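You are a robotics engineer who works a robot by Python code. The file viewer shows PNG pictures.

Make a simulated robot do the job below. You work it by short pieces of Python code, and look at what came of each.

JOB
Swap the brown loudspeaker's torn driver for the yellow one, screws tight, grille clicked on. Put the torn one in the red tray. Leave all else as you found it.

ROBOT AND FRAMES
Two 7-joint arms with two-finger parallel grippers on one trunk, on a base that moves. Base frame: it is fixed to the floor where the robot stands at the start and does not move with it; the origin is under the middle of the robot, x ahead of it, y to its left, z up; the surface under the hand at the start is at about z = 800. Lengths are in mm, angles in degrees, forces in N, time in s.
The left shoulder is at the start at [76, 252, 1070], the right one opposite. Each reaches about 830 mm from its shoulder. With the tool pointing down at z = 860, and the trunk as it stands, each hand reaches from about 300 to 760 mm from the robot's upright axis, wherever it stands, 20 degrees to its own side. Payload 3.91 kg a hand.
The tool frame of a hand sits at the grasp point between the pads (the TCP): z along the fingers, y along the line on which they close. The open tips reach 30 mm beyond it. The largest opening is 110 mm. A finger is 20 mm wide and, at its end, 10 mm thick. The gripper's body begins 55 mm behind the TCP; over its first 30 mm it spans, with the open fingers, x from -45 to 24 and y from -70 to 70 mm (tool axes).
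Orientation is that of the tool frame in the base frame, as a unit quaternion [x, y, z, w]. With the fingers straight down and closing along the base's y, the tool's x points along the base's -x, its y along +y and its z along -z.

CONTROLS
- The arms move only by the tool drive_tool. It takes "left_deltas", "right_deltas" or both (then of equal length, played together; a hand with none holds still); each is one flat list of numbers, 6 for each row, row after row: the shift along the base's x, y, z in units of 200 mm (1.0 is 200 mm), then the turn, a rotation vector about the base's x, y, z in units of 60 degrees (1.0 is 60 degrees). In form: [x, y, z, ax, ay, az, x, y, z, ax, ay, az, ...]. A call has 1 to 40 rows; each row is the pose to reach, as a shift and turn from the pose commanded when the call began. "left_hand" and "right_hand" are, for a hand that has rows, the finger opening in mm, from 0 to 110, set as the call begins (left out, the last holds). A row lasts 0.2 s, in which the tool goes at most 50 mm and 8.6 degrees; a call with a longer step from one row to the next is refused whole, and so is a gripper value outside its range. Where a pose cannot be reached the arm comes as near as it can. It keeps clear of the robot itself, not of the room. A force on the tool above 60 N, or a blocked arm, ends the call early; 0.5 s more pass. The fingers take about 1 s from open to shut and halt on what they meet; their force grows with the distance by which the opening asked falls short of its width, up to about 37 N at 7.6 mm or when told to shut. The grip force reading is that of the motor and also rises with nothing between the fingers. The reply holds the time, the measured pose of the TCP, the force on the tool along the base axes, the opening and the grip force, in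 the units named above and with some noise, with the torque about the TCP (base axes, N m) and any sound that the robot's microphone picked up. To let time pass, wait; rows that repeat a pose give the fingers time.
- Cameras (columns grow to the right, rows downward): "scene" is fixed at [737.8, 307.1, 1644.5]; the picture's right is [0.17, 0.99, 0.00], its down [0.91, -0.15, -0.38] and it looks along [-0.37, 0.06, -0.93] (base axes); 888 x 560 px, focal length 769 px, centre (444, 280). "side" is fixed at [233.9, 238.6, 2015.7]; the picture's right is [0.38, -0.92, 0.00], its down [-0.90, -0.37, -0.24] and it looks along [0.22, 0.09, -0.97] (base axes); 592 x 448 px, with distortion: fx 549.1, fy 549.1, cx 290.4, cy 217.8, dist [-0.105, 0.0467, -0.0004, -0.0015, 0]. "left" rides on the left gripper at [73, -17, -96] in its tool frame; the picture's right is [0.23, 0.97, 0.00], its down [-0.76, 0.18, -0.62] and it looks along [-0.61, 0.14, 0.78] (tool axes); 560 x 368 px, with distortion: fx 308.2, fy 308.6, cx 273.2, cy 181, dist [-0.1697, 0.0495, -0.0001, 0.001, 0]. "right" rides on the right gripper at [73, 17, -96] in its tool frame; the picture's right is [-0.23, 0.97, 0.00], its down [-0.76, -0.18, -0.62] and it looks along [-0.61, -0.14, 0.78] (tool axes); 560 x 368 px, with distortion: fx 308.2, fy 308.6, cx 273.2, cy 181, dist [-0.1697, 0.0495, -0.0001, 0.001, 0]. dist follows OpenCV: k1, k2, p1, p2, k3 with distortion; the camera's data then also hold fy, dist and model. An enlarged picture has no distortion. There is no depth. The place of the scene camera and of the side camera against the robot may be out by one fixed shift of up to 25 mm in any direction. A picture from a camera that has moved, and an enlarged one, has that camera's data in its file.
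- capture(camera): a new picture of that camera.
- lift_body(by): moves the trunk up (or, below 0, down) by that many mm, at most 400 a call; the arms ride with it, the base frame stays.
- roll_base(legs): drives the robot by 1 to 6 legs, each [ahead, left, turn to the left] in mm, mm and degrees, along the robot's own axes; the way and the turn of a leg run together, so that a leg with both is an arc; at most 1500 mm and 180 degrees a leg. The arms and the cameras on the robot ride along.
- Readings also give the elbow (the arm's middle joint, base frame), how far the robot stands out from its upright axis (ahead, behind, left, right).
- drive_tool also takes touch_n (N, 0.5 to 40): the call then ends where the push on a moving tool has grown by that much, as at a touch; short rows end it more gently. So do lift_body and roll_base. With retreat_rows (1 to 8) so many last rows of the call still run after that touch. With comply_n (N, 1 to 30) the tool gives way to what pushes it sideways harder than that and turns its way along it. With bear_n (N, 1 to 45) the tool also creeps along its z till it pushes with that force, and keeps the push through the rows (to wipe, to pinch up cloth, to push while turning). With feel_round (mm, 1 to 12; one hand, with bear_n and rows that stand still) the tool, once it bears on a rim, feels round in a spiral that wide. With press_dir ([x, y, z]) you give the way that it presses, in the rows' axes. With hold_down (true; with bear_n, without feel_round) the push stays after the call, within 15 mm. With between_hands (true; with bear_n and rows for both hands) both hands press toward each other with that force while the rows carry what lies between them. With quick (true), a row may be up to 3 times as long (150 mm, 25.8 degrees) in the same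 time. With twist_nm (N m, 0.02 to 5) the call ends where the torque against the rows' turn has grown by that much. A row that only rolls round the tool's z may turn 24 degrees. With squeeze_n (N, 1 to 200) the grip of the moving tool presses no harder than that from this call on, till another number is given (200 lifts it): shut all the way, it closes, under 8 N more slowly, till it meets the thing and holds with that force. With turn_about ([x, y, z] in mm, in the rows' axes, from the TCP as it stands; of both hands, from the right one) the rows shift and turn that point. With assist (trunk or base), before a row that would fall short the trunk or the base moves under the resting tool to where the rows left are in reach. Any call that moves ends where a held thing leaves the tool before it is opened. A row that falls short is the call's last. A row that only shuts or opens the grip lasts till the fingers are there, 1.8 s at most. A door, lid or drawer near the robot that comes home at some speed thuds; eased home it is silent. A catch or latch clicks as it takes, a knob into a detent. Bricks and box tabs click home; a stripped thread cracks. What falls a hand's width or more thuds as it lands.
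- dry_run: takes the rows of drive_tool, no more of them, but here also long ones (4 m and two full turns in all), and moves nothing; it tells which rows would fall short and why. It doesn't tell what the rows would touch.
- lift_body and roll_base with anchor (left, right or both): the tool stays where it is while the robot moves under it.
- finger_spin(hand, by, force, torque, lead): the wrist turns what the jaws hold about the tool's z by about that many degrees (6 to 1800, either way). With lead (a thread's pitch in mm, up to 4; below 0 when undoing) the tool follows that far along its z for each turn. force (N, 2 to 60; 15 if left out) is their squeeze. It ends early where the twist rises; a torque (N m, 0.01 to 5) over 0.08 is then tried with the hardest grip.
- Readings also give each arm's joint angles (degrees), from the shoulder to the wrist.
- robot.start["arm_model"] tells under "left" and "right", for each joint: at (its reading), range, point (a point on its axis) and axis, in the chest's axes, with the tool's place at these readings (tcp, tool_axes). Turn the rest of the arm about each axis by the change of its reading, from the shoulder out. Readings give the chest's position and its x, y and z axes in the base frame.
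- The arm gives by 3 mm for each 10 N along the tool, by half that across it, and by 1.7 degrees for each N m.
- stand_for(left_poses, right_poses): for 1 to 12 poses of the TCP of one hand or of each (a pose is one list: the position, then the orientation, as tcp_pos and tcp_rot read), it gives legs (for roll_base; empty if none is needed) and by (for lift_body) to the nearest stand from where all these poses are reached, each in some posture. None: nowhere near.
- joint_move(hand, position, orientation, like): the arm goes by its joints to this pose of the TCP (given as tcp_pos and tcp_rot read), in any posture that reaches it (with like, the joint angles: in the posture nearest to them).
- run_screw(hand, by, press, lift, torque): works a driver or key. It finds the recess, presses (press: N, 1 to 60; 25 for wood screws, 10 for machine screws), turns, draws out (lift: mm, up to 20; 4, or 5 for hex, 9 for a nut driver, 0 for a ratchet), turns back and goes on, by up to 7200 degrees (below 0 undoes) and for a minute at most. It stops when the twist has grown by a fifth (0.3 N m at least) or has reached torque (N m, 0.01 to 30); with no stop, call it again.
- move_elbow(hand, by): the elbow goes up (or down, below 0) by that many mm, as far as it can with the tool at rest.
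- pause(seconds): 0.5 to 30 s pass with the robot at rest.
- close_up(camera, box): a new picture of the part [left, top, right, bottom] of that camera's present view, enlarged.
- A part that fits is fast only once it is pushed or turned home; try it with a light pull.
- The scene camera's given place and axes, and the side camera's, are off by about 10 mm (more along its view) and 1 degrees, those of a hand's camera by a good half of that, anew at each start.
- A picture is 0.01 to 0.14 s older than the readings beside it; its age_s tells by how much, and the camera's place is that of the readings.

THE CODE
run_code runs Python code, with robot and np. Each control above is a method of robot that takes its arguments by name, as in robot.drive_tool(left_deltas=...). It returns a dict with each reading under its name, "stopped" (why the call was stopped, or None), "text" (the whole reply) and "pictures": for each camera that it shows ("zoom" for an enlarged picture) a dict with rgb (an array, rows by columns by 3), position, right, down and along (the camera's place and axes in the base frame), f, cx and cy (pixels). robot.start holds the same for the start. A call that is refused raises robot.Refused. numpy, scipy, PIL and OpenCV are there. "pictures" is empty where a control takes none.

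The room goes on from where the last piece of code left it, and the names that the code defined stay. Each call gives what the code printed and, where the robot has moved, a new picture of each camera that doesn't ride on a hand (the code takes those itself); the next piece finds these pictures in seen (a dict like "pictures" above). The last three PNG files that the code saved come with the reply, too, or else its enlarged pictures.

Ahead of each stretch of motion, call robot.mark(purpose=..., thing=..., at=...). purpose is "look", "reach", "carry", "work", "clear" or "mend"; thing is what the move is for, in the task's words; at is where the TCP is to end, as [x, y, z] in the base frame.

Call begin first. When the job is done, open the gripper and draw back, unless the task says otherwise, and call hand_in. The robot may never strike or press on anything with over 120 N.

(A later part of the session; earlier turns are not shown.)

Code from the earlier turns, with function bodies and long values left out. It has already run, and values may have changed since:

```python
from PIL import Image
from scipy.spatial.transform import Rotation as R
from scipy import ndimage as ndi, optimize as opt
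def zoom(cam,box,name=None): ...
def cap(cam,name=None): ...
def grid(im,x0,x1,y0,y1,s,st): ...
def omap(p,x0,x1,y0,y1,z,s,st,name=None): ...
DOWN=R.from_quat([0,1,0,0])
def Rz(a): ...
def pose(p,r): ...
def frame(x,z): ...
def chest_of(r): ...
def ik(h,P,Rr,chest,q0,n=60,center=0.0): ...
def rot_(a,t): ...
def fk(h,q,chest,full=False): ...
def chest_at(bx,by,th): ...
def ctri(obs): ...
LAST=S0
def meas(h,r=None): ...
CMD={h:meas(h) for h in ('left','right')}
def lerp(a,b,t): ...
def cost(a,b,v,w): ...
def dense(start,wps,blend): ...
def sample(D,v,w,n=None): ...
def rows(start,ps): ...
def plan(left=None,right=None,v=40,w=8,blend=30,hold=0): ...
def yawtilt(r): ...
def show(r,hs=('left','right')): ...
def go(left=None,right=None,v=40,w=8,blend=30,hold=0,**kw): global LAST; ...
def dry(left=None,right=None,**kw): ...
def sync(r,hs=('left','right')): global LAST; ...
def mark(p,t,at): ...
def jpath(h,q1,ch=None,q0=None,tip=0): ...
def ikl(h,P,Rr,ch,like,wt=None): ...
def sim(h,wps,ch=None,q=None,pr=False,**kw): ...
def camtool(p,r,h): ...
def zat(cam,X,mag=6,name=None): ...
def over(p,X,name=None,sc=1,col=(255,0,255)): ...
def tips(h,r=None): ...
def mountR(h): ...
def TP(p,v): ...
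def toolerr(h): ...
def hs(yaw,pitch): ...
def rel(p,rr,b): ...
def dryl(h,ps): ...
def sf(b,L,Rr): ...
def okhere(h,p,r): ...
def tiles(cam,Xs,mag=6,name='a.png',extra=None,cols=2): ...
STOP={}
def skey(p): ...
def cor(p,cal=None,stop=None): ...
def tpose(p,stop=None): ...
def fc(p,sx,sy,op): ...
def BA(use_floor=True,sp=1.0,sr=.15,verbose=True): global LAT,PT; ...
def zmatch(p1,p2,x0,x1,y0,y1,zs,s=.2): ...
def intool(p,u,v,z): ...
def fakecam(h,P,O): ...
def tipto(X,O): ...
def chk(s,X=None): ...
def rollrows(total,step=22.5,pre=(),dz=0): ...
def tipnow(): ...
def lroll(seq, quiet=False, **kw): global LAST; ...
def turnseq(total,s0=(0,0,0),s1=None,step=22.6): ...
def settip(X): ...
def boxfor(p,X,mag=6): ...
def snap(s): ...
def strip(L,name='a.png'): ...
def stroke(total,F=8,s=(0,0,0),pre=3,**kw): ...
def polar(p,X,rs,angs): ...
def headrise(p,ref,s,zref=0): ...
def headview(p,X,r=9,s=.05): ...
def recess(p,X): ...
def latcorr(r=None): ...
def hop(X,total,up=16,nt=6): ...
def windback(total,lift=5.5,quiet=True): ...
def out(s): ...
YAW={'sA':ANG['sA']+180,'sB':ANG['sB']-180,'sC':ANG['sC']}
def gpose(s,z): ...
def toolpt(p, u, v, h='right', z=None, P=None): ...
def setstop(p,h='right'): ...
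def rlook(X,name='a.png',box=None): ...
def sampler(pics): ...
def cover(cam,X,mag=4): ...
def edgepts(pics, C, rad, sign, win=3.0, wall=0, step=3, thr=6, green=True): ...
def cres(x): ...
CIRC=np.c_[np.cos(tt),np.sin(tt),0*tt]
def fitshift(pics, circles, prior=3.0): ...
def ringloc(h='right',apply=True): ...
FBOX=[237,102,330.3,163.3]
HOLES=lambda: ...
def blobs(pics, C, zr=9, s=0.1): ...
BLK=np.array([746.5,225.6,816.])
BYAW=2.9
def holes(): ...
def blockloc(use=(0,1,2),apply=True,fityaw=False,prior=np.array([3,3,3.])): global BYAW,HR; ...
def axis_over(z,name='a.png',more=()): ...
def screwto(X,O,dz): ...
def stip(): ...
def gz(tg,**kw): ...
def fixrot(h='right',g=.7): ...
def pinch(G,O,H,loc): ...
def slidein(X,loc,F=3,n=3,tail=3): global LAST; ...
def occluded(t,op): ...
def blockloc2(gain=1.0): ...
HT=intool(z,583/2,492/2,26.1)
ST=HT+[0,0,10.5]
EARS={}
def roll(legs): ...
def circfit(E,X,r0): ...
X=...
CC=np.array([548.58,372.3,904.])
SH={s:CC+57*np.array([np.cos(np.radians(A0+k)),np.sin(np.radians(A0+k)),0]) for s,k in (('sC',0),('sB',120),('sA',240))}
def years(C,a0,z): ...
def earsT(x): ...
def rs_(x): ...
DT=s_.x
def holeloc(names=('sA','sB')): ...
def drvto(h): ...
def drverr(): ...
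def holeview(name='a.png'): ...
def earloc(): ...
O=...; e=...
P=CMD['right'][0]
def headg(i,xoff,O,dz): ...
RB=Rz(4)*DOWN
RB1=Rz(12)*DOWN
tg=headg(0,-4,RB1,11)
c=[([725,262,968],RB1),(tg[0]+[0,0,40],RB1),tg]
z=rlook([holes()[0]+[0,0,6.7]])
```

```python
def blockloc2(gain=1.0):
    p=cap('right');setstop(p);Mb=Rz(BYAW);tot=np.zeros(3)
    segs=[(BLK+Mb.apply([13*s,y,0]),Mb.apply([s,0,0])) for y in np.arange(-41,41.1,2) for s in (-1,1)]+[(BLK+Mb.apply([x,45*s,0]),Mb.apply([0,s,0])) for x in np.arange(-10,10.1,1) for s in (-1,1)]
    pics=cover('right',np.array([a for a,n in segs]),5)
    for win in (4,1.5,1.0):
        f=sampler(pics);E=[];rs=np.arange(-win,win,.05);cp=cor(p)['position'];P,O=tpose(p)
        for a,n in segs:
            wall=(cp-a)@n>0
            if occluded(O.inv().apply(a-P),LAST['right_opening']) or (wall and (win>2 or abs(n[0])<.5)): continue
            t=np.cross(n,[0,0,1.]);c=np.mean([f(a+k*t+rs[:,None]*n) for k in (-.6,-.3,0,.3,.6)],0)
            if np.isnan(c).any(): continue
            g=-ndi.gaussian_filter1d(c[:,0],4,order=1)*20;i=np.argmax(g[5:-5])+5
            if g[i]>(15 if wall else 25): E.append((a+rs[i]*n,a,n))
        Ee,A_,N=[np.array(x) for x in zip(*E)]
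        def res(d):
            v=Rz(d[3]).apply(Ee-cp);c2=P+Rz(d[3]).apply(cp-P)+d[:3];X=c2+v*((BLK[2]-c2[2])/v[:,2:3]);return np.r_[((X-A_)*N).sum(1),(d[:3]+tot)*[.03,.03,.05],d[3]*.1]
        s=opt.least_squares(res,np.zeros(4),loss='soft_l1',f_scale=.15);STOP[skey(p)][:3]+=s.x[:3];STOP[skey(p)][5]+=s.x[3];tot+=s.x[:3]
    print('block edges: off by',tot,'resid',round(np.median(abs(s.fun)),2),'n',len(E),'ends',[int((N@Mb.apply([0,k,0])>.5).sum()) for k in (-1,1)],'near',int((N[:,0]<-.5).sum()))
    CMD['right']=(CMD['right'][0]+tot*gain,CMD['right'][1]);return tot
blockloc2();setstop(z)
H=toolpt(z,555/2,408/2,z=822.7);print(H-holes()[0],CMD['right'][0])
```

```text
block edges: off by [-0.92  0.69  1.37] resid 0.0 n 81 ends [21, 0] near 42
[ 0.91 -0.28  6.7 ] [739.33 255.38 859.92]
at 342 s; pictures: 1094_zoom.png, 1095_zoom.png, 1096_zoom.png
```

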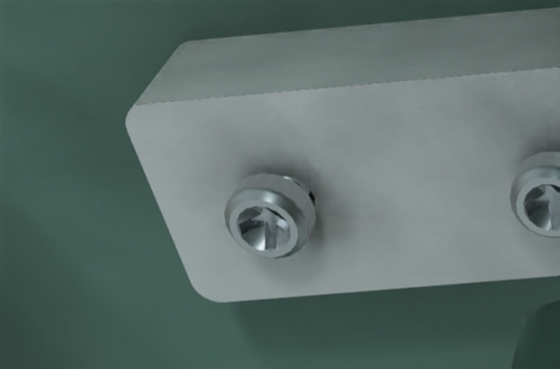

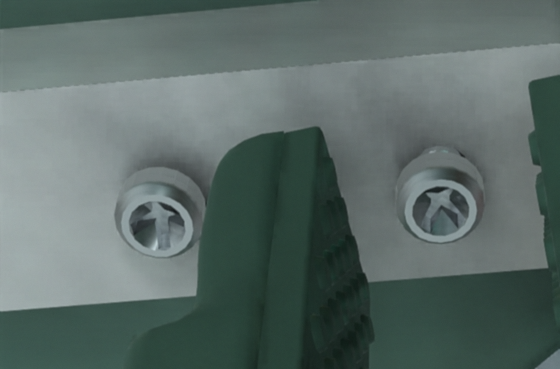

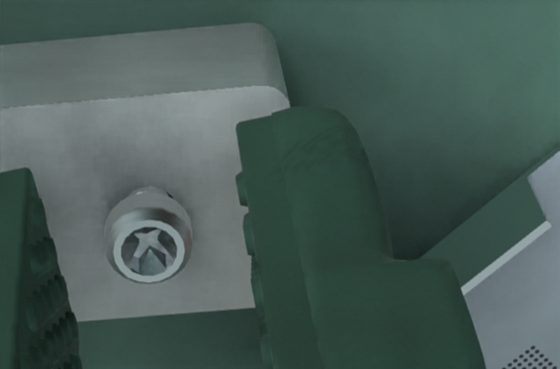

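```python
def fetch(H,O,xoff,s,zup=975):
    global HT,ST,X
    e=pinch(H-O.apply([xoff,0,25.0]),O,H,blockloc2)
    assert LAST['right_opening']>7
    HT=np.array([e[0],0,e[2]]);ST=HT+[0,0,10.5];X=np.r_[EARS[s][:2],907.]
    Os=Rz(YAW[s])*DOWN;tg=screwto(X,Os,11)
    mark('carry','screw',screwto(X,Os,-3)[0])
    P=CMD['right'][0];mid=np.array([P[0]-35,P[1]+8,zup])
    c=[(P+[0,0,30],O),(mid,lerp((P,O),tg,.25)[1]),(np.r_[tg[0][:2],zup],Os),tg]
    r=go(right=[(P+[0,0,7],None)],v=6,touch_n=4)
    assert not r['stopped']
    r=go(right=c,blend=25)
    fixrot();ringloc();print('tip-hole',stip()-X)
    z=zoom('right',FBOX);Image.fromarray(np.vstack([axis_over(z,None,more=X+2.9*CIRC[::5]),np.hstack([cap('right')['rgb'],zat('left',X+[0,0,10])['rgb'][:368]])])).save('a.png');return z
z=fetch(H,RB1,-4,'sB')
```

```text
t 343.1 stopped: None {"right joints allow a turn about the tool's z of": [310.0, -30.0]}
right [741.1, 256.1, 847.2] yaw 12.1 z(-0.002 -0.002 -1.000) F [-0.4, 1.1, 0.1] T [0.01, 0.01, -0.01] open 17.5 grip 0.1 q [119, 15, -90, 60, -92, 88, -143] el [522.0, 40.0, 1052.0]
block edges: off by [0.21 0.08 0.41] resid 0.0 n 68 ends [21, 0] near 29
head in tool [-3.78 -0.04 25.41]
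t 343.8 stopped: None {'left_mean force': [0.03, -0.1, -0.79], 'right_mean force': [-0.01, -0.26, 0.06], "right joints allow a turn about the tool's z of": [310.0, -30.0]}
right [741.2, 255.9, 847.4] yaw 12.1 z(-0.002 -0.002 -1.000) F [-0.3, -0.2, -0.9] T [0.01, 0.02, -0.01] open 8.2 grip 20.9 q [119, 15, -90, 60, -92, 88, -143] el [522.0, 40.0, 1052.0]
block edges: off by [-0.05  0.01  0.51] resid 0.01 n 73 ends [21, 3] near 28
head in tool [-3.82 -0.06 25.92]
t 344.8 stopped: None {"right joints allow a turn about the tool's z of": [310.0, -30.0]}
right [741.8, 254.9, 853.3] yaw 12.1 z(-0.002 -0.002 -1.000) F [-0.9, 0.7, 0.4] T [-0.01, -0.03, -0.02] open 8.2 grip 21.1 q [119, 15, -90, 60, -92, 88, -143] el [522.0, 42.0, 1055.0]
t 347.7 stopped: None {"right joints allow a turn about the tool's z of": [220.0, -140.0]}
right [516.8, 424.2, 951.6] yaw -55.5 z(0.001 0.002 -1.000) F [-0.7, -0.1, 0.7] T [0.02, 0.01, 0.02] open 8.2 grip 20.6 q [130, 2, -88, 93, -81, 92, -29] el [515.0, 114.0, 1126.0]
ring: hand is off by [ 1.18  1.34 -3.89] resid 0.04 n 84
tip-hole [1.24 1.32 7.12]
at 348 s; pictures: scene, side, a.png
```

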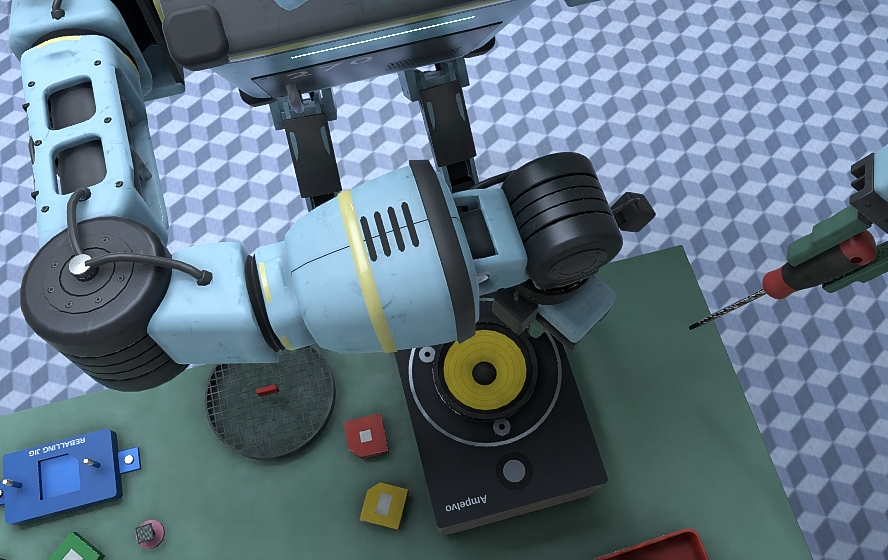

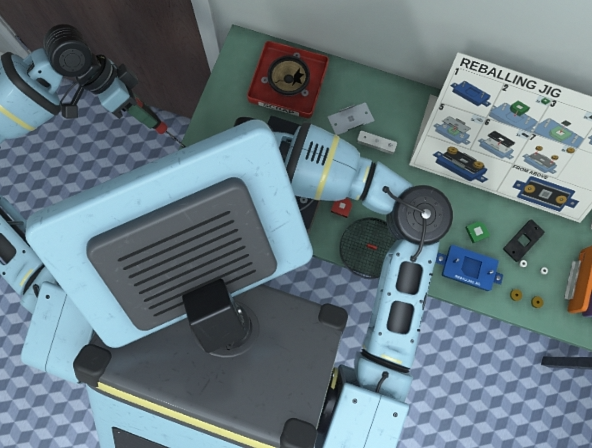

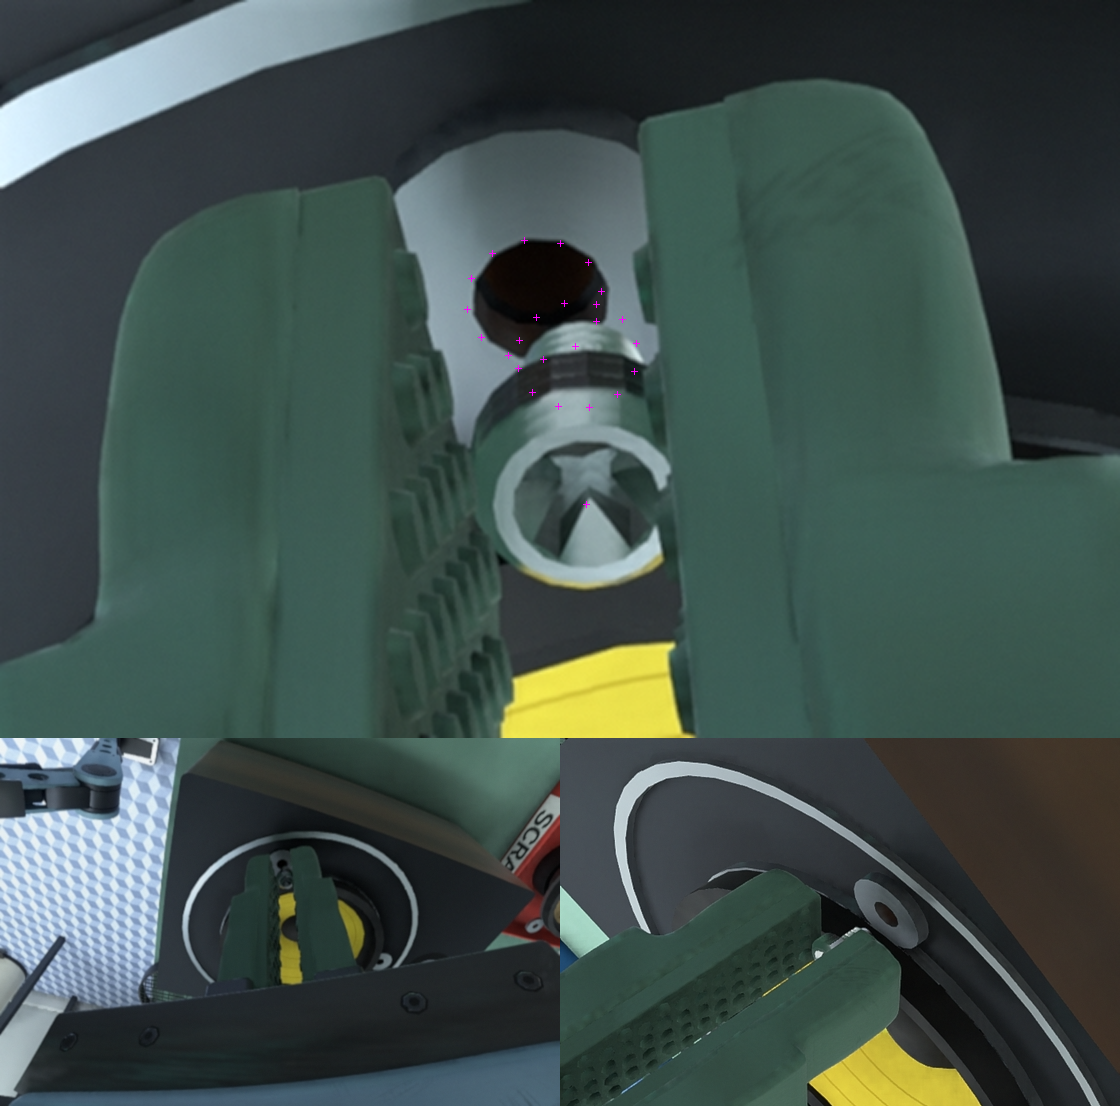

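```python
X=toolpt(z,541/2,299/2,z=907);print(X-SH['sB'])
def insert(X):
    r=gz(screwto(X,CMD['right'][1],1.6),v=10);ringloc();print('tip-hole',stip()-X)
    r=slidein(X,ringloc,n=1,tail=5)
    z=zoom('right',FBOX);Image.fromarray(np.vstack([axis_over(z,None,more=X+2.9*CIRC[::5]),np.hstack([cap('right')['rgb'],zat('left',X+[0,0,10])['rgb'][:368]])])).save('a.png');return z
z=insert(X)
```

```text
[0.47 0.18 3.  ]
t 348.3 stopped: None {"right joints allow a turn about the tool's z of": [220.0, -140.0]}
right [514.5, 422.7, 946.3] yaw -55.5 z(-0.001 0.003 -1.000) F [0.5, 0.2, -0.1] T [0.01, -0.02, -0.01] open 8.2 grip 20.5 q [130, 2, -88, 93, -82, 92, -29] el [516.0, 115.0, 1121.0]
ring: hand is off by [ 0.2  -0.58  0.03] resid 0.05 n 80
tip-hole [ 0.2  -0.58  1.63]
t 349.7 stopped: None {'left_mean force': [0.34, -0.03, -1.1], 'right_mean force': [0.26, 0.46, 1.07], "right joints allow a turn about the tool's z of": [220.0, -140.0]}
right [514.6, 424.2, 942.3] yaw -55.5 z(0.002 0.004 -1.000) F [0.9, -0.4, 3.7] T [-0.06, 0.0, 0.01] open 8.2 grip 20.6 q [130, 2, -88, 94, -82, 91, -29] el [517.0, 114.0, 1116.0]
ring: hand is off by [-0.12 -0.08 -0.42] resid 0.05 n 72
tip-hole [-0.12 -0.08 -2.79]
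at 350 s; pictures: scene, side, a.png
```

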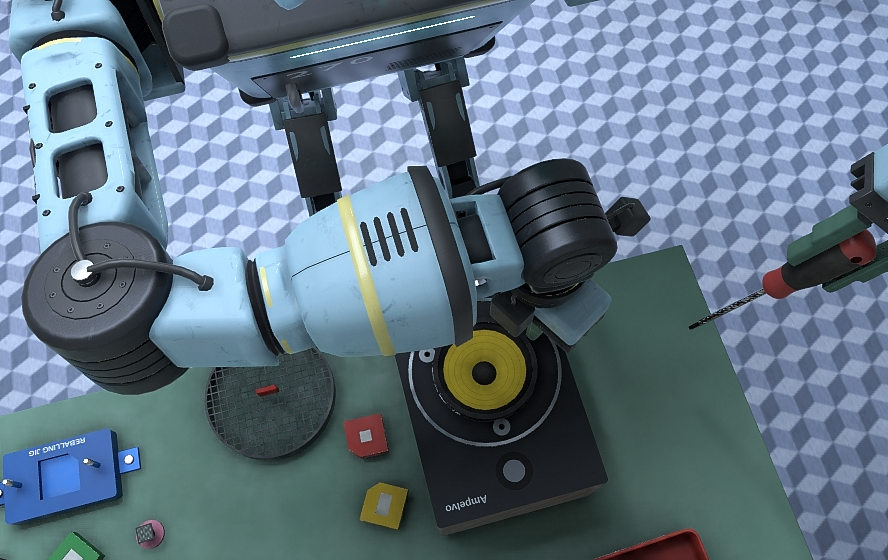

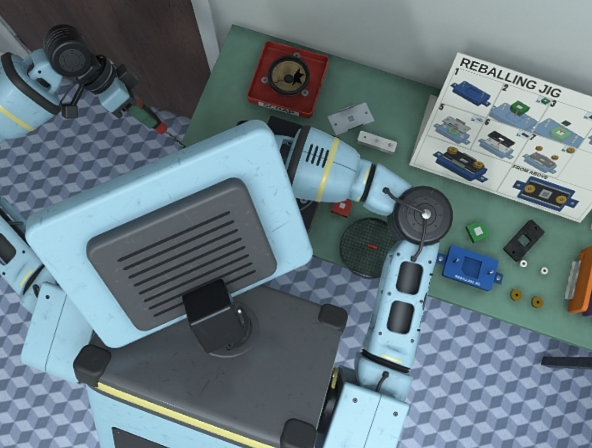

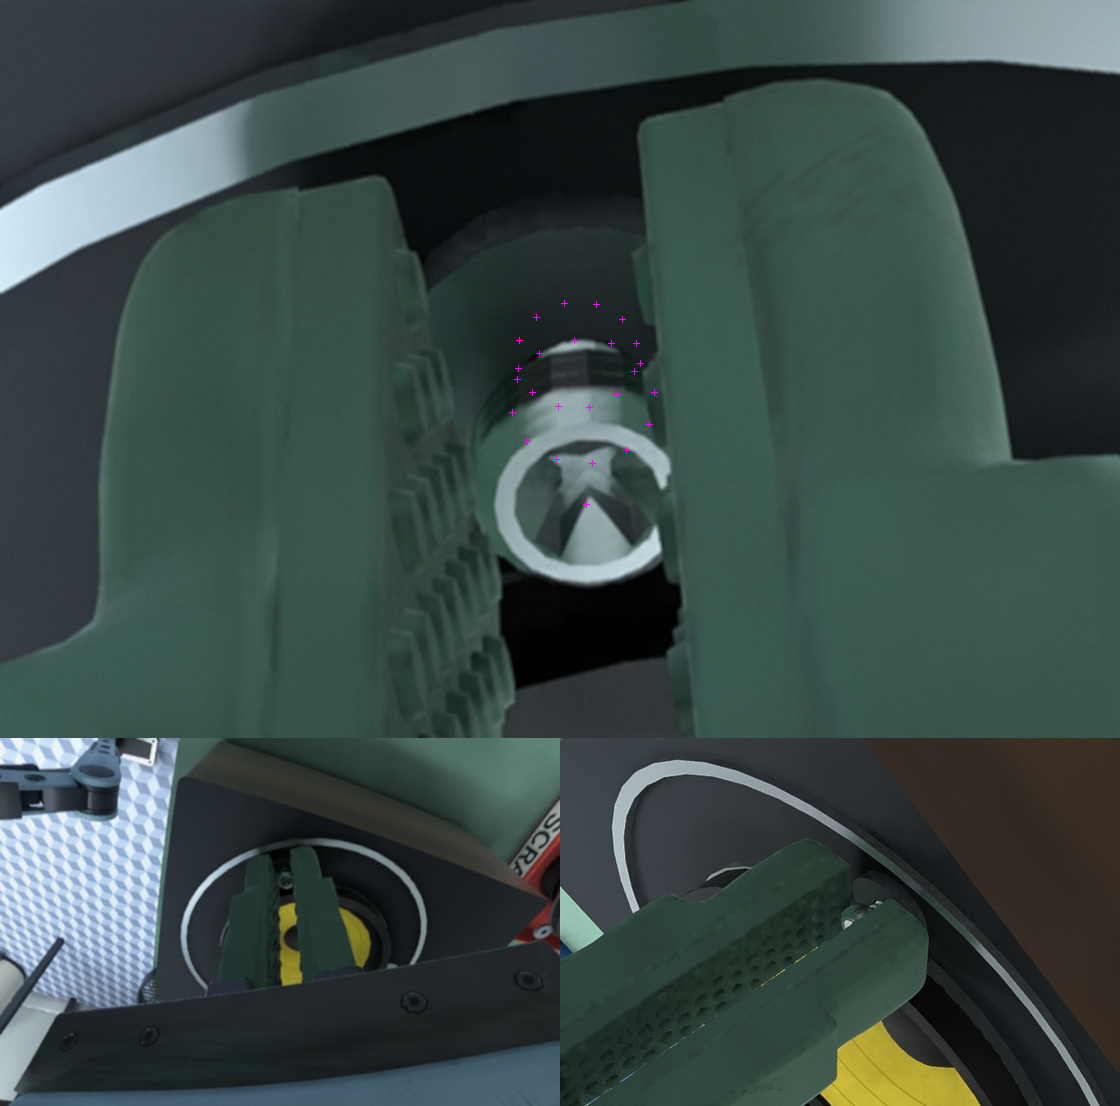

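```python
def nextscrew(i,xoff,O):
    P,O0=CMD['right']
    mark('clear','screw',P+[0,0,30])
    r=gz((P,None),right_hand=18);ringloc();zoom('right',FBOX,'b.png')
    P,O0=CMD['right'];tg=headg(i,xoff,O,9)
    mark('reach','screw',headg(i,xoff,O,0)[0])
    c=[(P+[0,0,32],O0),(np.r_[tg[0][:2]+[-30,12],972],O),(tg[0]+[0,0,40],O),tg]
    r=go(right=c,blend=16)
    fixrot();blockloc2()
    return rlook([holes()[i]+[0,0,6.7]])
z=nextscrew(1,4,RB)
zoom('scene',[410,295,565,450],'c.png');
```

```text
t 350.7 stopped: None {'left_mean force': [0.34, 0.03, -0.89], 'right_mean force': [0.24, 0.17, 0.07], "right joints allow a turn about the tool's z of": [220.0, -140.0]}
right [514.7, 424.2, 942.2] yaw -55.4 z(0.002 0.004 -1.000) F [-0.1, 0.7, -0.3] T [0.02, -0.01, -0.03] open 18.1 grip 0.1 q [130, 2, -88, 94, -82, 91, -29] el [517.0, 114.0, 1116.0]
ring: hand is off by [ 0.01  0.03 -0.03] resid 0.05 n 69
t 353.9 stopped: None {"right joints allow a turn about the tool's z of": [310.0, -30.0]}
right [752.2, 221.5, 855.6] yaw 3.9 z(0.000 -0.002 -1.000) F [0.2, -0.4, -1.0] T [-0.01, 0.01, 0.01] open 18.1 grip 0.0 q [118, 18, -89, 60, -93, 89, -138] el [518.0, 22.0, 1056.0]
block edges: off by [ 0.82  0.06 -1.43] resid 0.01 n 49 ends [0, 0] near 41
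at 354 s; pictures: scene, side, b.png, a.png, c.png
```

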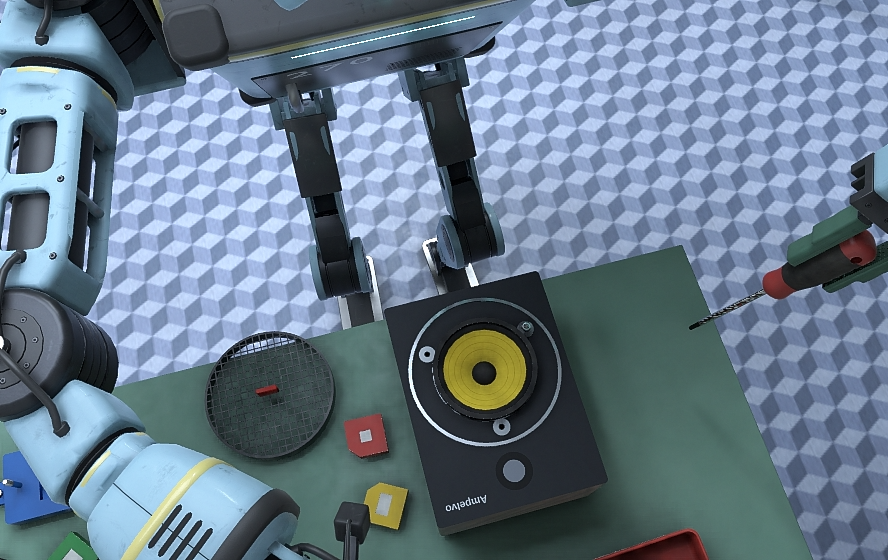

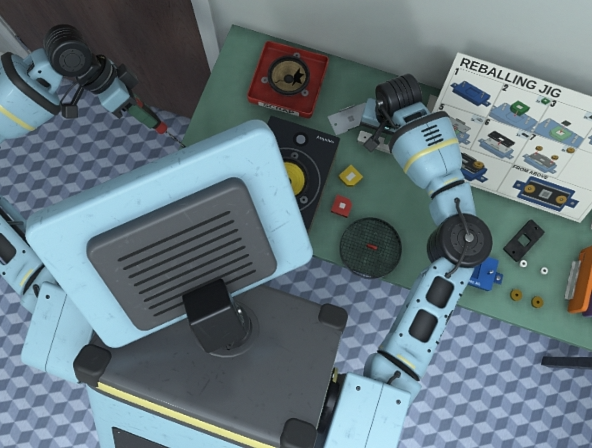

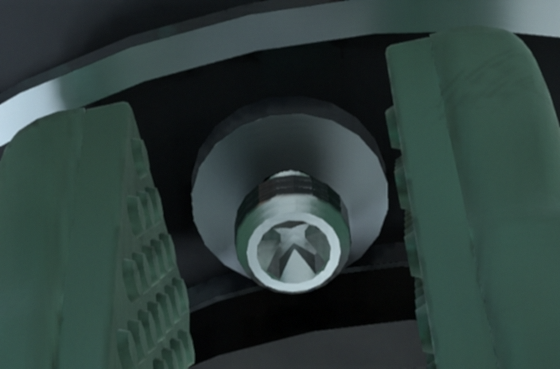

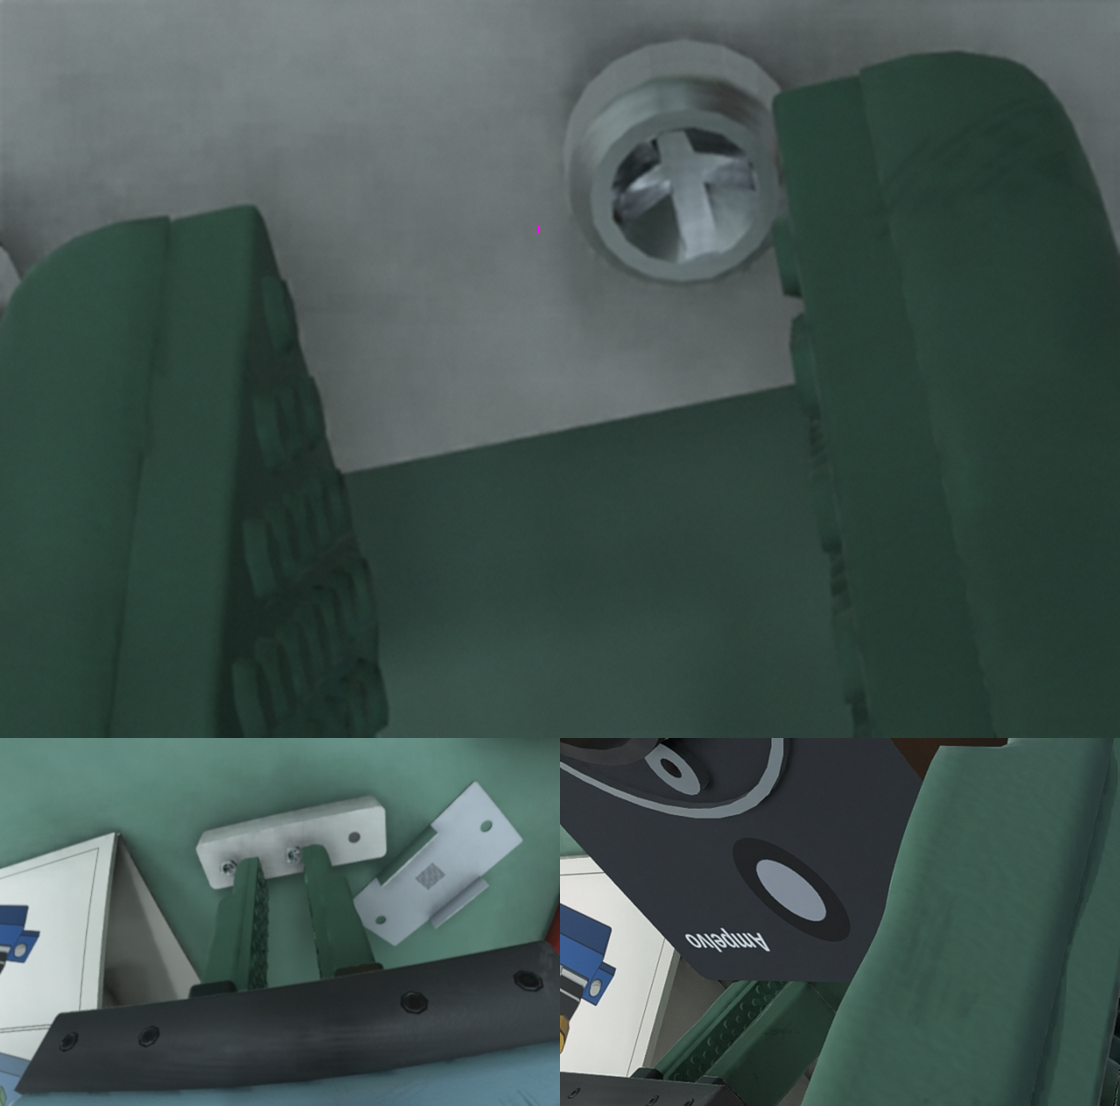

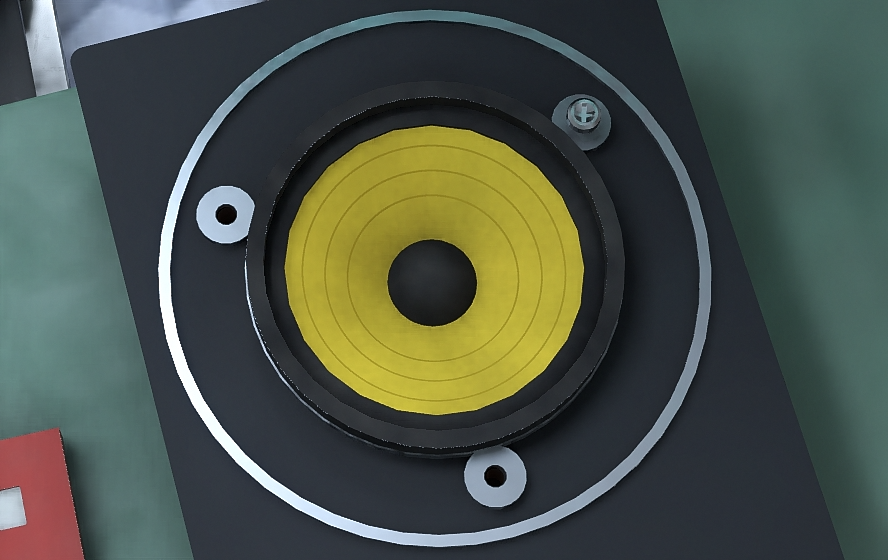

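```python
H=toolpt(z,684/2,195/2,z=822.7);CMD['right']=(CMD['right'][0]-np.r_[(H-holes()[1])[:2],0],CMD['right'][1])
blockloc2();setstop(z);H=toolpt(z,684/2,195/2,z=822.7);print(H-holes()[1],CMD['right'][0])
def pinch(G,O,H,loc):
    P=CMD['right'][0]
    wp=[(np.r_[G[:2],P[2]-2],O),(G,O)] if np.linalg.norm((G-P)[:2])>2.5 else [(G,O)]
    r=go(right=wp,v=10,blend=3);loc()
    e=CMD['right'][1].inv().apply(H-CMD['right'][0]);print('head in tool',e)
    P=CMD['right'][0]+(CMD['right'][1].apply([0,e[1]*.7,0]) if abs(e[1])>.7 else 0)
    r=go(right=[(P,None)],right_hand=0,squeeze_n=15);loc()
    e=CMD['right'][1].inv().apply(H-CMD['right'][0]);print('head in tool',e);return e
z=fetch(H,RB,4,'sC')
```

```text
block edges: off by [-0.18  0.84 -0.01] resid 0.0 n 93 ends [21, 21] near 42
[-0.18  0.84  6.7 ] [751.65 220.96 855.16]
t 354.8 stopped: None {"right joints allow a turn about the tool's z of": [310.0, -30.0]}
right [750.4, 229.7, 848.7] yaw 3.9 z(0.002 -0.002 -1.000) F [-0.9, -0.2, -0.3] T [0.02, 0.0, -0.01] open 18.1 grip 0.0 q [118, 17, -89, 60, -93, 88, -137] el [518.0, 26.0, 1050.0]
block edges: off by [-0.91  2.39  1.15] resid 0.0 n 89 ends [21, 21] near 38
head in tool [ 3.26 -2.44 26.15]
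t 355.6 stopped: None {"right joints allow a turn about the tool's z of": [310.0, -30.0]}
right [748.7, 228.8, 850.2] yaw 4.0 z(0.002 -0.002 -1.000) F [0.0, -0.2, 0.7] T [0.04, 0.0, -0.04] open 8.4 grip 15.8 q [118, 18, -89, 60, -93, 88, -137] el [517.0, 25.0, 1053.0]
block edges: off by [-0.59  0.38 -0.13] resid 0.0 n 92 ends [21, 21] near 35
head in tool [ 2.7  -1.16 26.03]
t 356.5 stopped: None {"right joints allow a turn about the tool's z of": [310.0, -30.0]}
right [749.4, 229.2, 855.9] yaw 3.9 z(0.002 -0.002 -1.000) F [0.7, -0.7, -0.4] T [0.03, -0.01, -0.01] open 8.3 grip 15.2 q [118, 18, -89, 61, -93, 89, -137] el [518.0, 22.0, 1054.0]
t 359.0 stopped: None {"right joints allow a turn about the tool's z of": [280.0, -60.0]}
right [611.8, 379.5, 953.4] yaw 3.9 z(0.002 -0.002 -1.000) F [0.4, -0.6, -0.3] T [0.02, -0.02, 0.0] open 8.3 grip 14.8 q [127, 7, -85, 81, -85, 96, -106] el [520.0, 83.0, 1106.0]
ring: hand is off by [ 2.61  1.56 -2.49] resid 0.04 n 51
tip-hole [2.62 1.45 8.51]
at 359 s; pictures: scene, side, a.png
```

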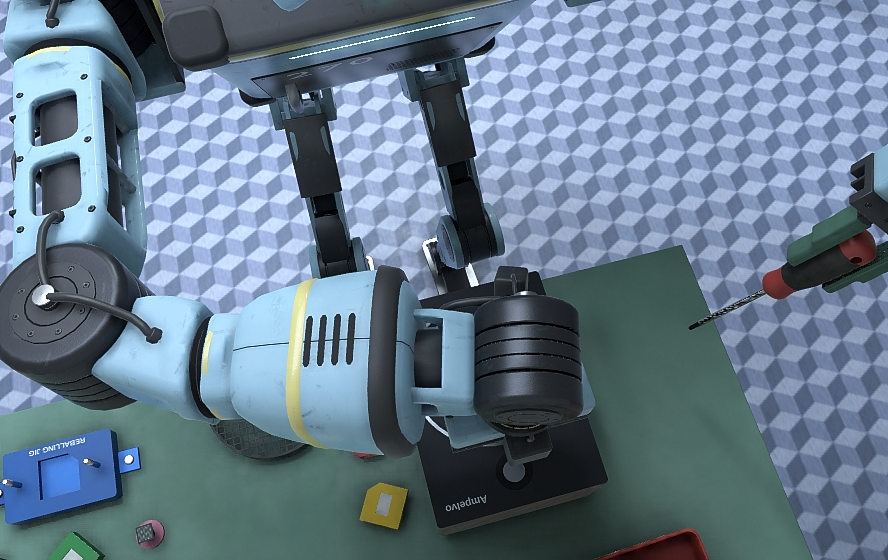

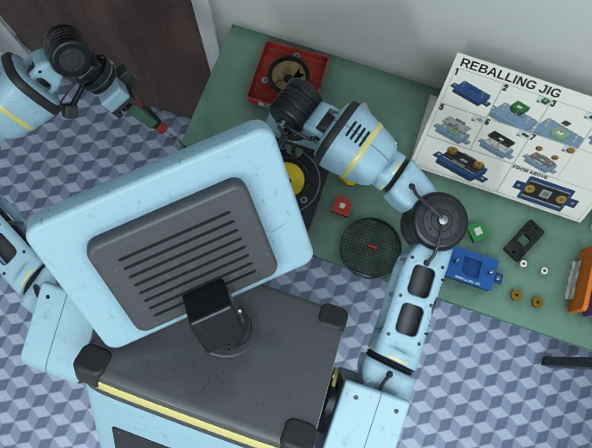

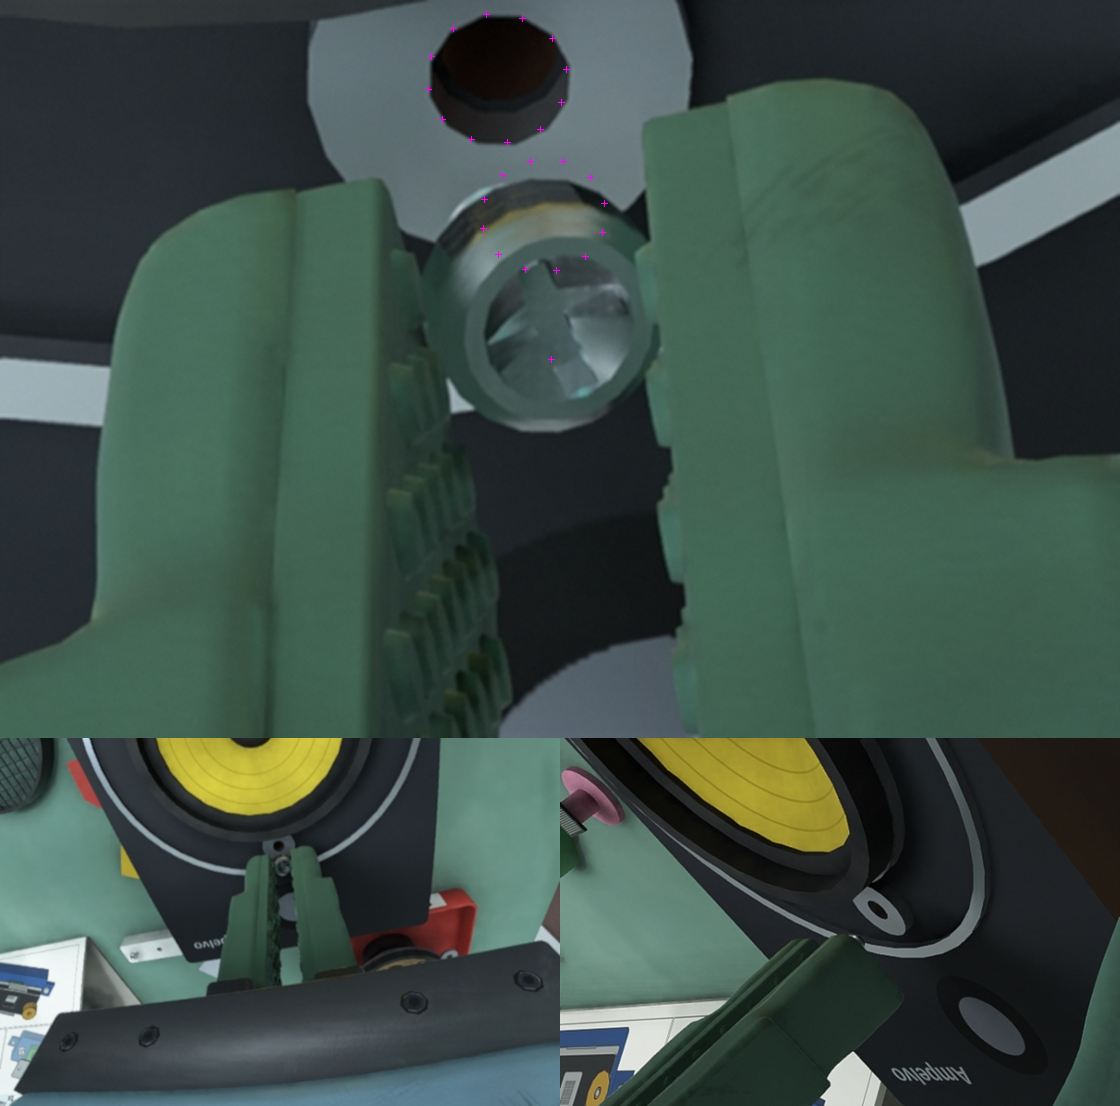

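```python
def screwmodel(Ht,ax):
    ax=np.array(ax,float);ax/=np.linalg.norm(ax);F=frame([1,0,0],ax)
    return np.vstack([Ht+F.apply(rr*CIRC[::3]+[0,0,d]) for rr,d in ((3.4,0),(4.3,4.0),(2.35,10.0))])
zz=zoom('right',[250,100,315,143]);P,O=tpose(zz)
Ht=intool(z,559/2,328/2,26.0);Tt=intool(z,499/2,243/2,26+9.6);print(Ht,Tt,Tt-Ht)
im=over(zz,P+O.apply(screwmodel(Ht,Tt-Ht)),sc=2);Image.fromarray(im).save('a.png')
zat('scene',X+[0,0,12],6,'b.png');
```

```text
[ 3.91  0.6  26.  ] [ 2.89 -1.81 35.6 ] [-1.02 -2.41  9.6 ]
at 359 s; pictures: a.png, b.png
```

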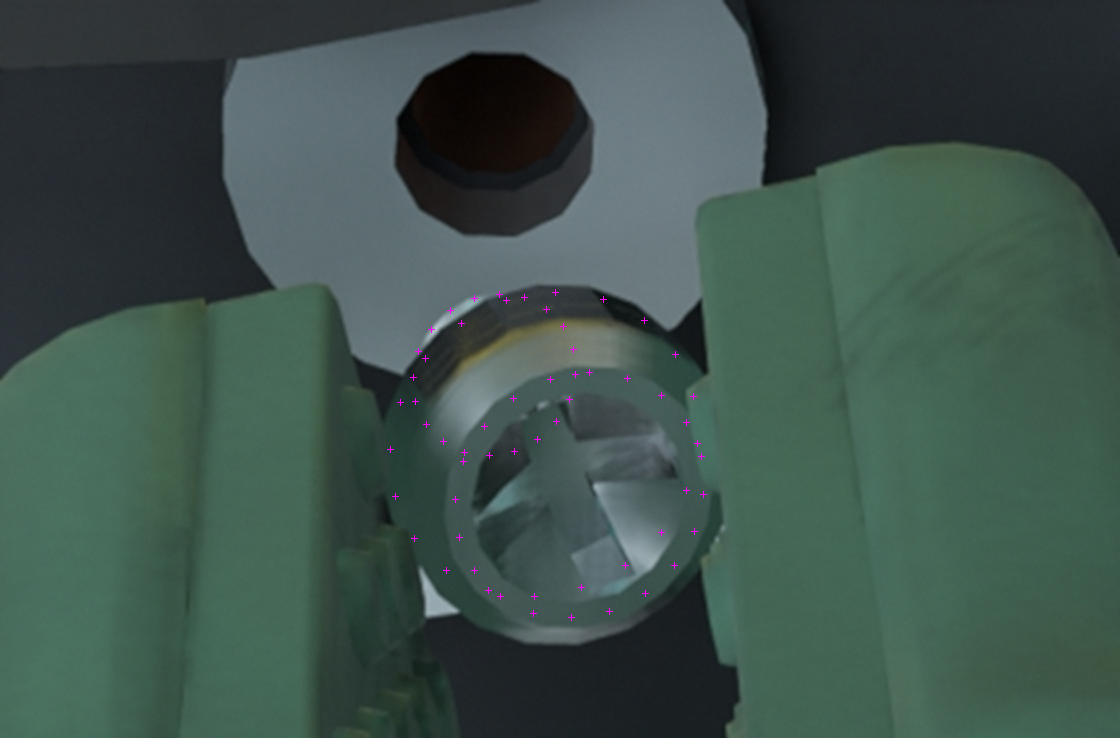

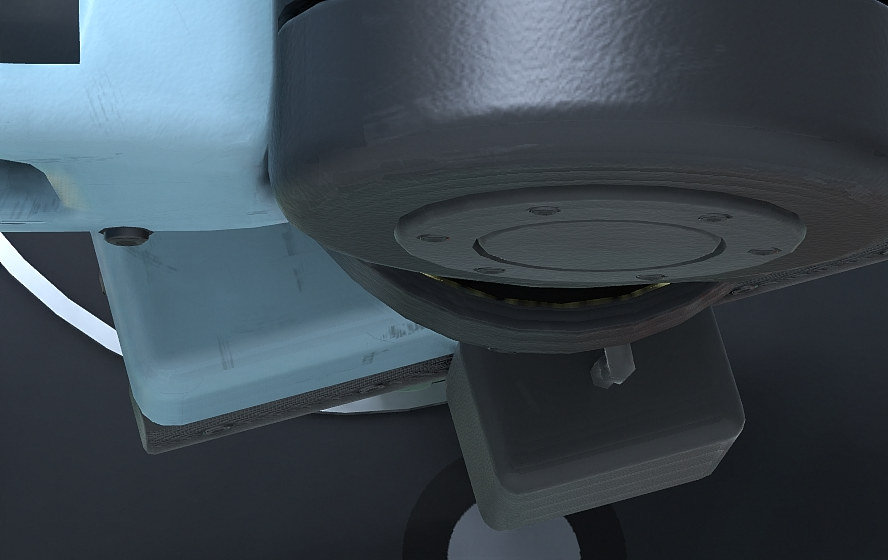

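```python
ax=(Tt-Ht)/np.linalg.norm(Tt-Ht);HT=Ht;ST=Ht+10.4*ax
vt=np.array([-.055,-.17,.984]);vt/=np.linalg.norm(vt);O0=Rz(YAW['sC'])*DOWN
vb=O0.apply(vt);rv=np.cross(vb,[0,0,-1.]);OT=R.from_rotvec(rv/np.linalg.norm(rv)*np.arcsin(np.linalg.norm(rv)))*O0
print(OT.apply(ax),OT.apply([0,0,1]))
mark('mend','screw',screwto(X,OT,-3)[0])
r=gz(screwto(X,OT,4),v=10,w=5);fixrot();ringloc();print('tip-hole',stip()-X)
def lookscrew(name='a.png'):
    z=zoom('right',[237,92,330.3,153.3]);P,O=tpose(z)
    Image.fromarray(np.vstack([over(z,np.r_[P+O.apply(screwmodel(HT,ST-HT)[-20:]),X+2.9*CIRC[::5]],sc=2),np.hstack([cap('right')['rgb'],zat('left',X+[0,0,10])['rgb'][:368]])])).save(name);return z
z=lookscrew();zat('scene',X+[0,0,8],6,'b.png');
```

```text
[ 0.05 -0.07 -1.  ] [-0.07  0.17 -0.98]
t 360.3 stopped: None {"right joints allow a turn about the tool's z of": [310.0, -60.0]}
right [610.1, 372.6, 948.0] yaw 4.4 z(-0.064 0.167 -0.984) F [0.3, 0.5, 0.9] T [-0.01, -0.01, -0.01] open 8.3 grip 15.1 q [123, 13, -81, 85, -83, 91, -107] el [520.0, 56.0, 1085.0]
ring: hand is off by [-1.43 -0.18  0.77] resid 0.05 n 56
tip-hole [-1.39 -0.16  4.77]
at 360 s; pictures: scene, side, a.png, b.png
```

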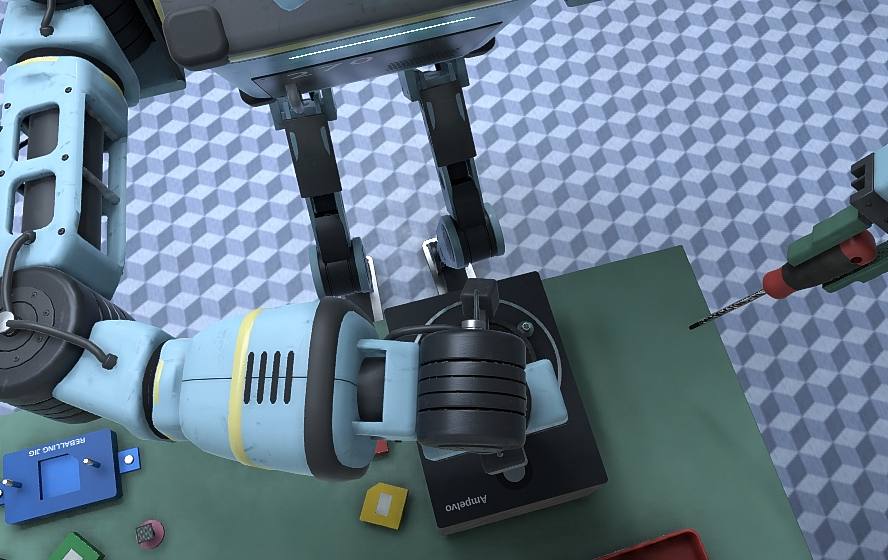

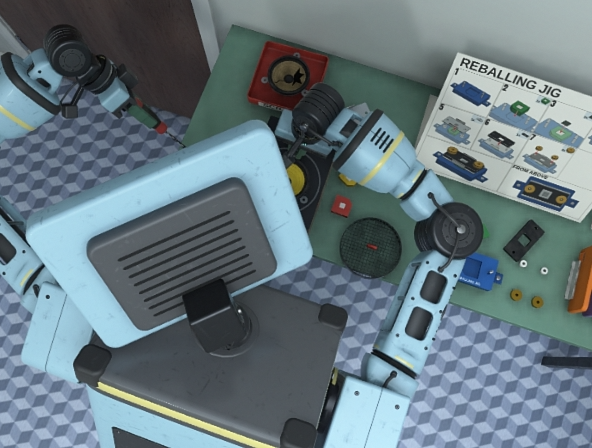

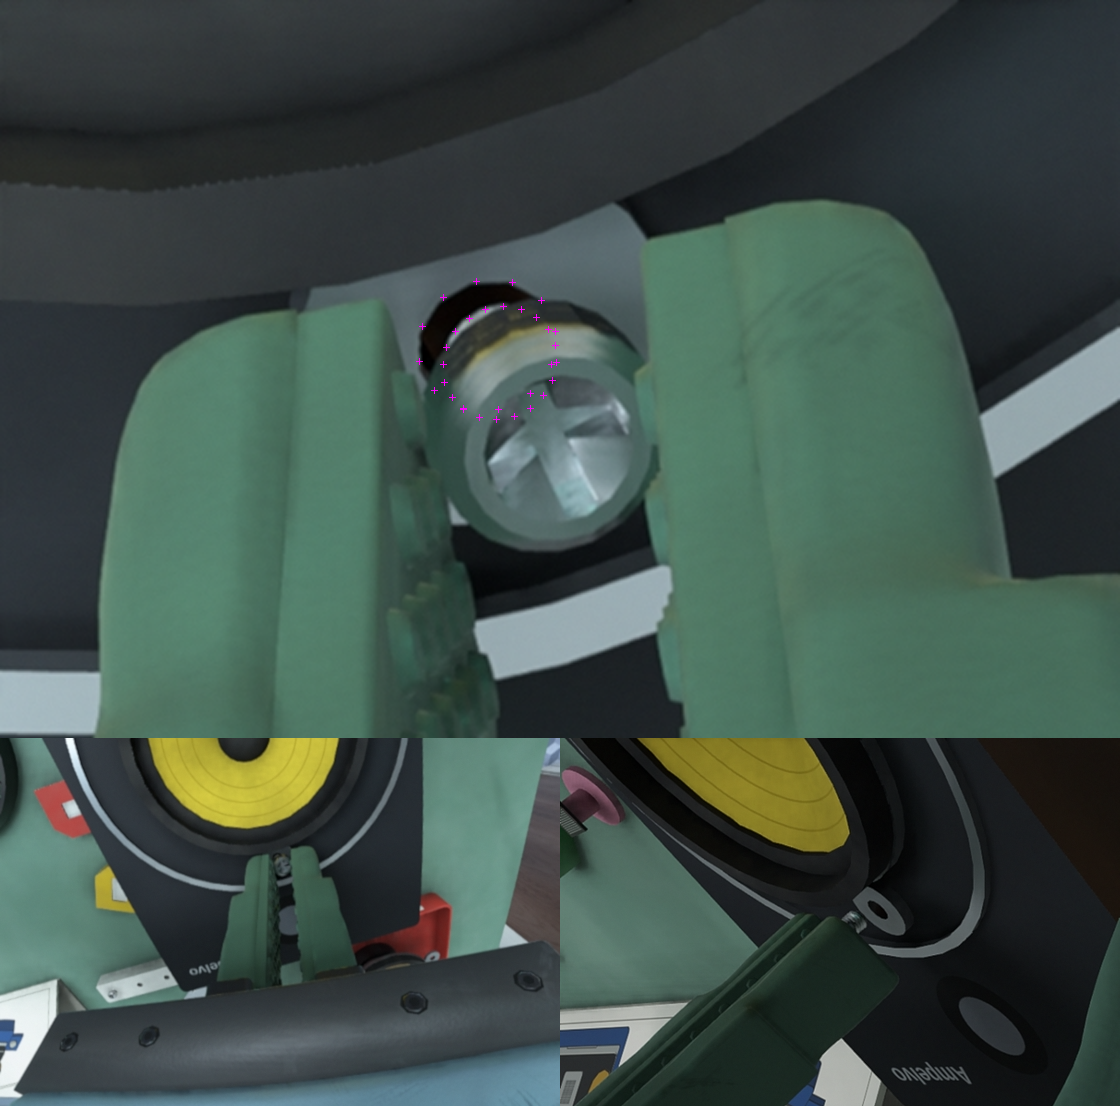

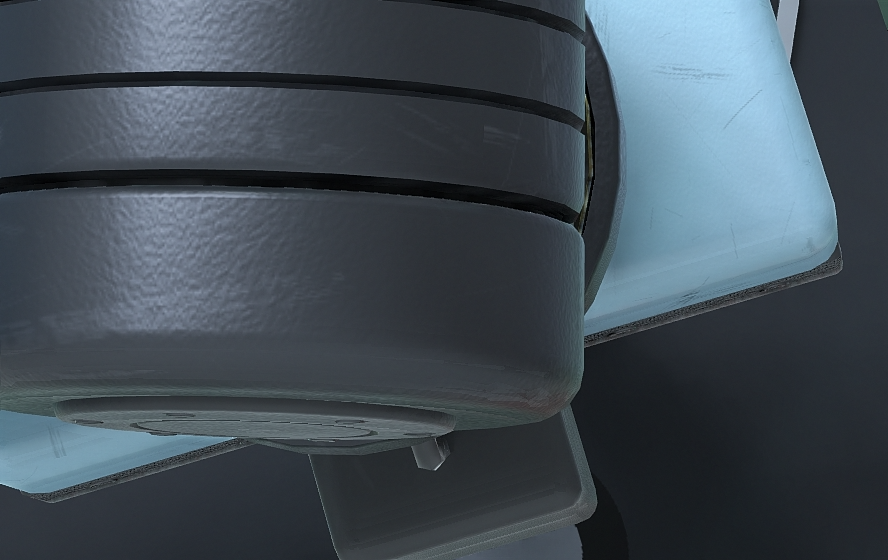

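```python
def slidein(X,loc,F=3,n=3,tail=3,**kw):
    global LAST
    d=X-stip();d[2]=0
    rw=[float(x) for i in list(range(1,n+1))+[n]*tail for x in np.r_[d*i/n/200,0,0,0]]
    r=robot.drive_tool(right_deltas=rw,bear_n=F,**kw);z0=LAST['right_tcp_pos'][2];LAST=r;show(r,['right'])
    CMD['right']=(CMD['right'][0]+d+[0,0,r['right_tcp_pos'][2]-z0],CMD['right'][1]);loc();print('tip-hole',stip()-X);return r
r=gz(screwto(X+[-.3,0,0],CMD['right'][1],1.4),v=10);ringloc();print('tip-hole',stip()-X)
r=slidein(X,ringloc,n=1,tail=5,press_dir=[0,0,-1])
z=lookscrew()
```

```text
t 361.1 stopped: None {"right joints allow a turn about the tool's z of": [310.0, -60.0]}
right [609.3, 372.8, 945.9] yaw 4.4 z(-0.064 0.173 -0.983) F [-0.5, 0.2, 2.7] T [0.03, 0.07, 0.01] open 8.3 grip 15.6 q [123, 13, -81, 85, -84, 90, -107] el [524.0, 52.0, 1085.0]
ring: hand is off by [-1.66  0.26  1.19] resid 0.04 n 55
tip-hole [-1.96  0.26  2.59]
t 362.5 stopped: None {'left_mean force': [0.12, -0.17, -1.0], 'right_mean force': [-0.18, 0.14, 0.67], "right joints allow a turn about the tool's z of": [280.0, -60.0]}
right [611.4, 372.4, 940.8] yaw 4.4 z(-0.062 0.171 -0.983) F [-0.8, 0.0, 4.2] T [-0.01, 0.05, 0.01] open 8.1 grip 15.1 q [122, 13, -82, 85, -84, 90, -108] el [519.0, 50.0, 1084.0]
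ring: hand is off by [ 0.78 -0.31  0.15] resid 0.05 n 54
tip-hole [ 0.78 -0.31 -2.36]
at 363 s; pictures: scene, side, a.png
```

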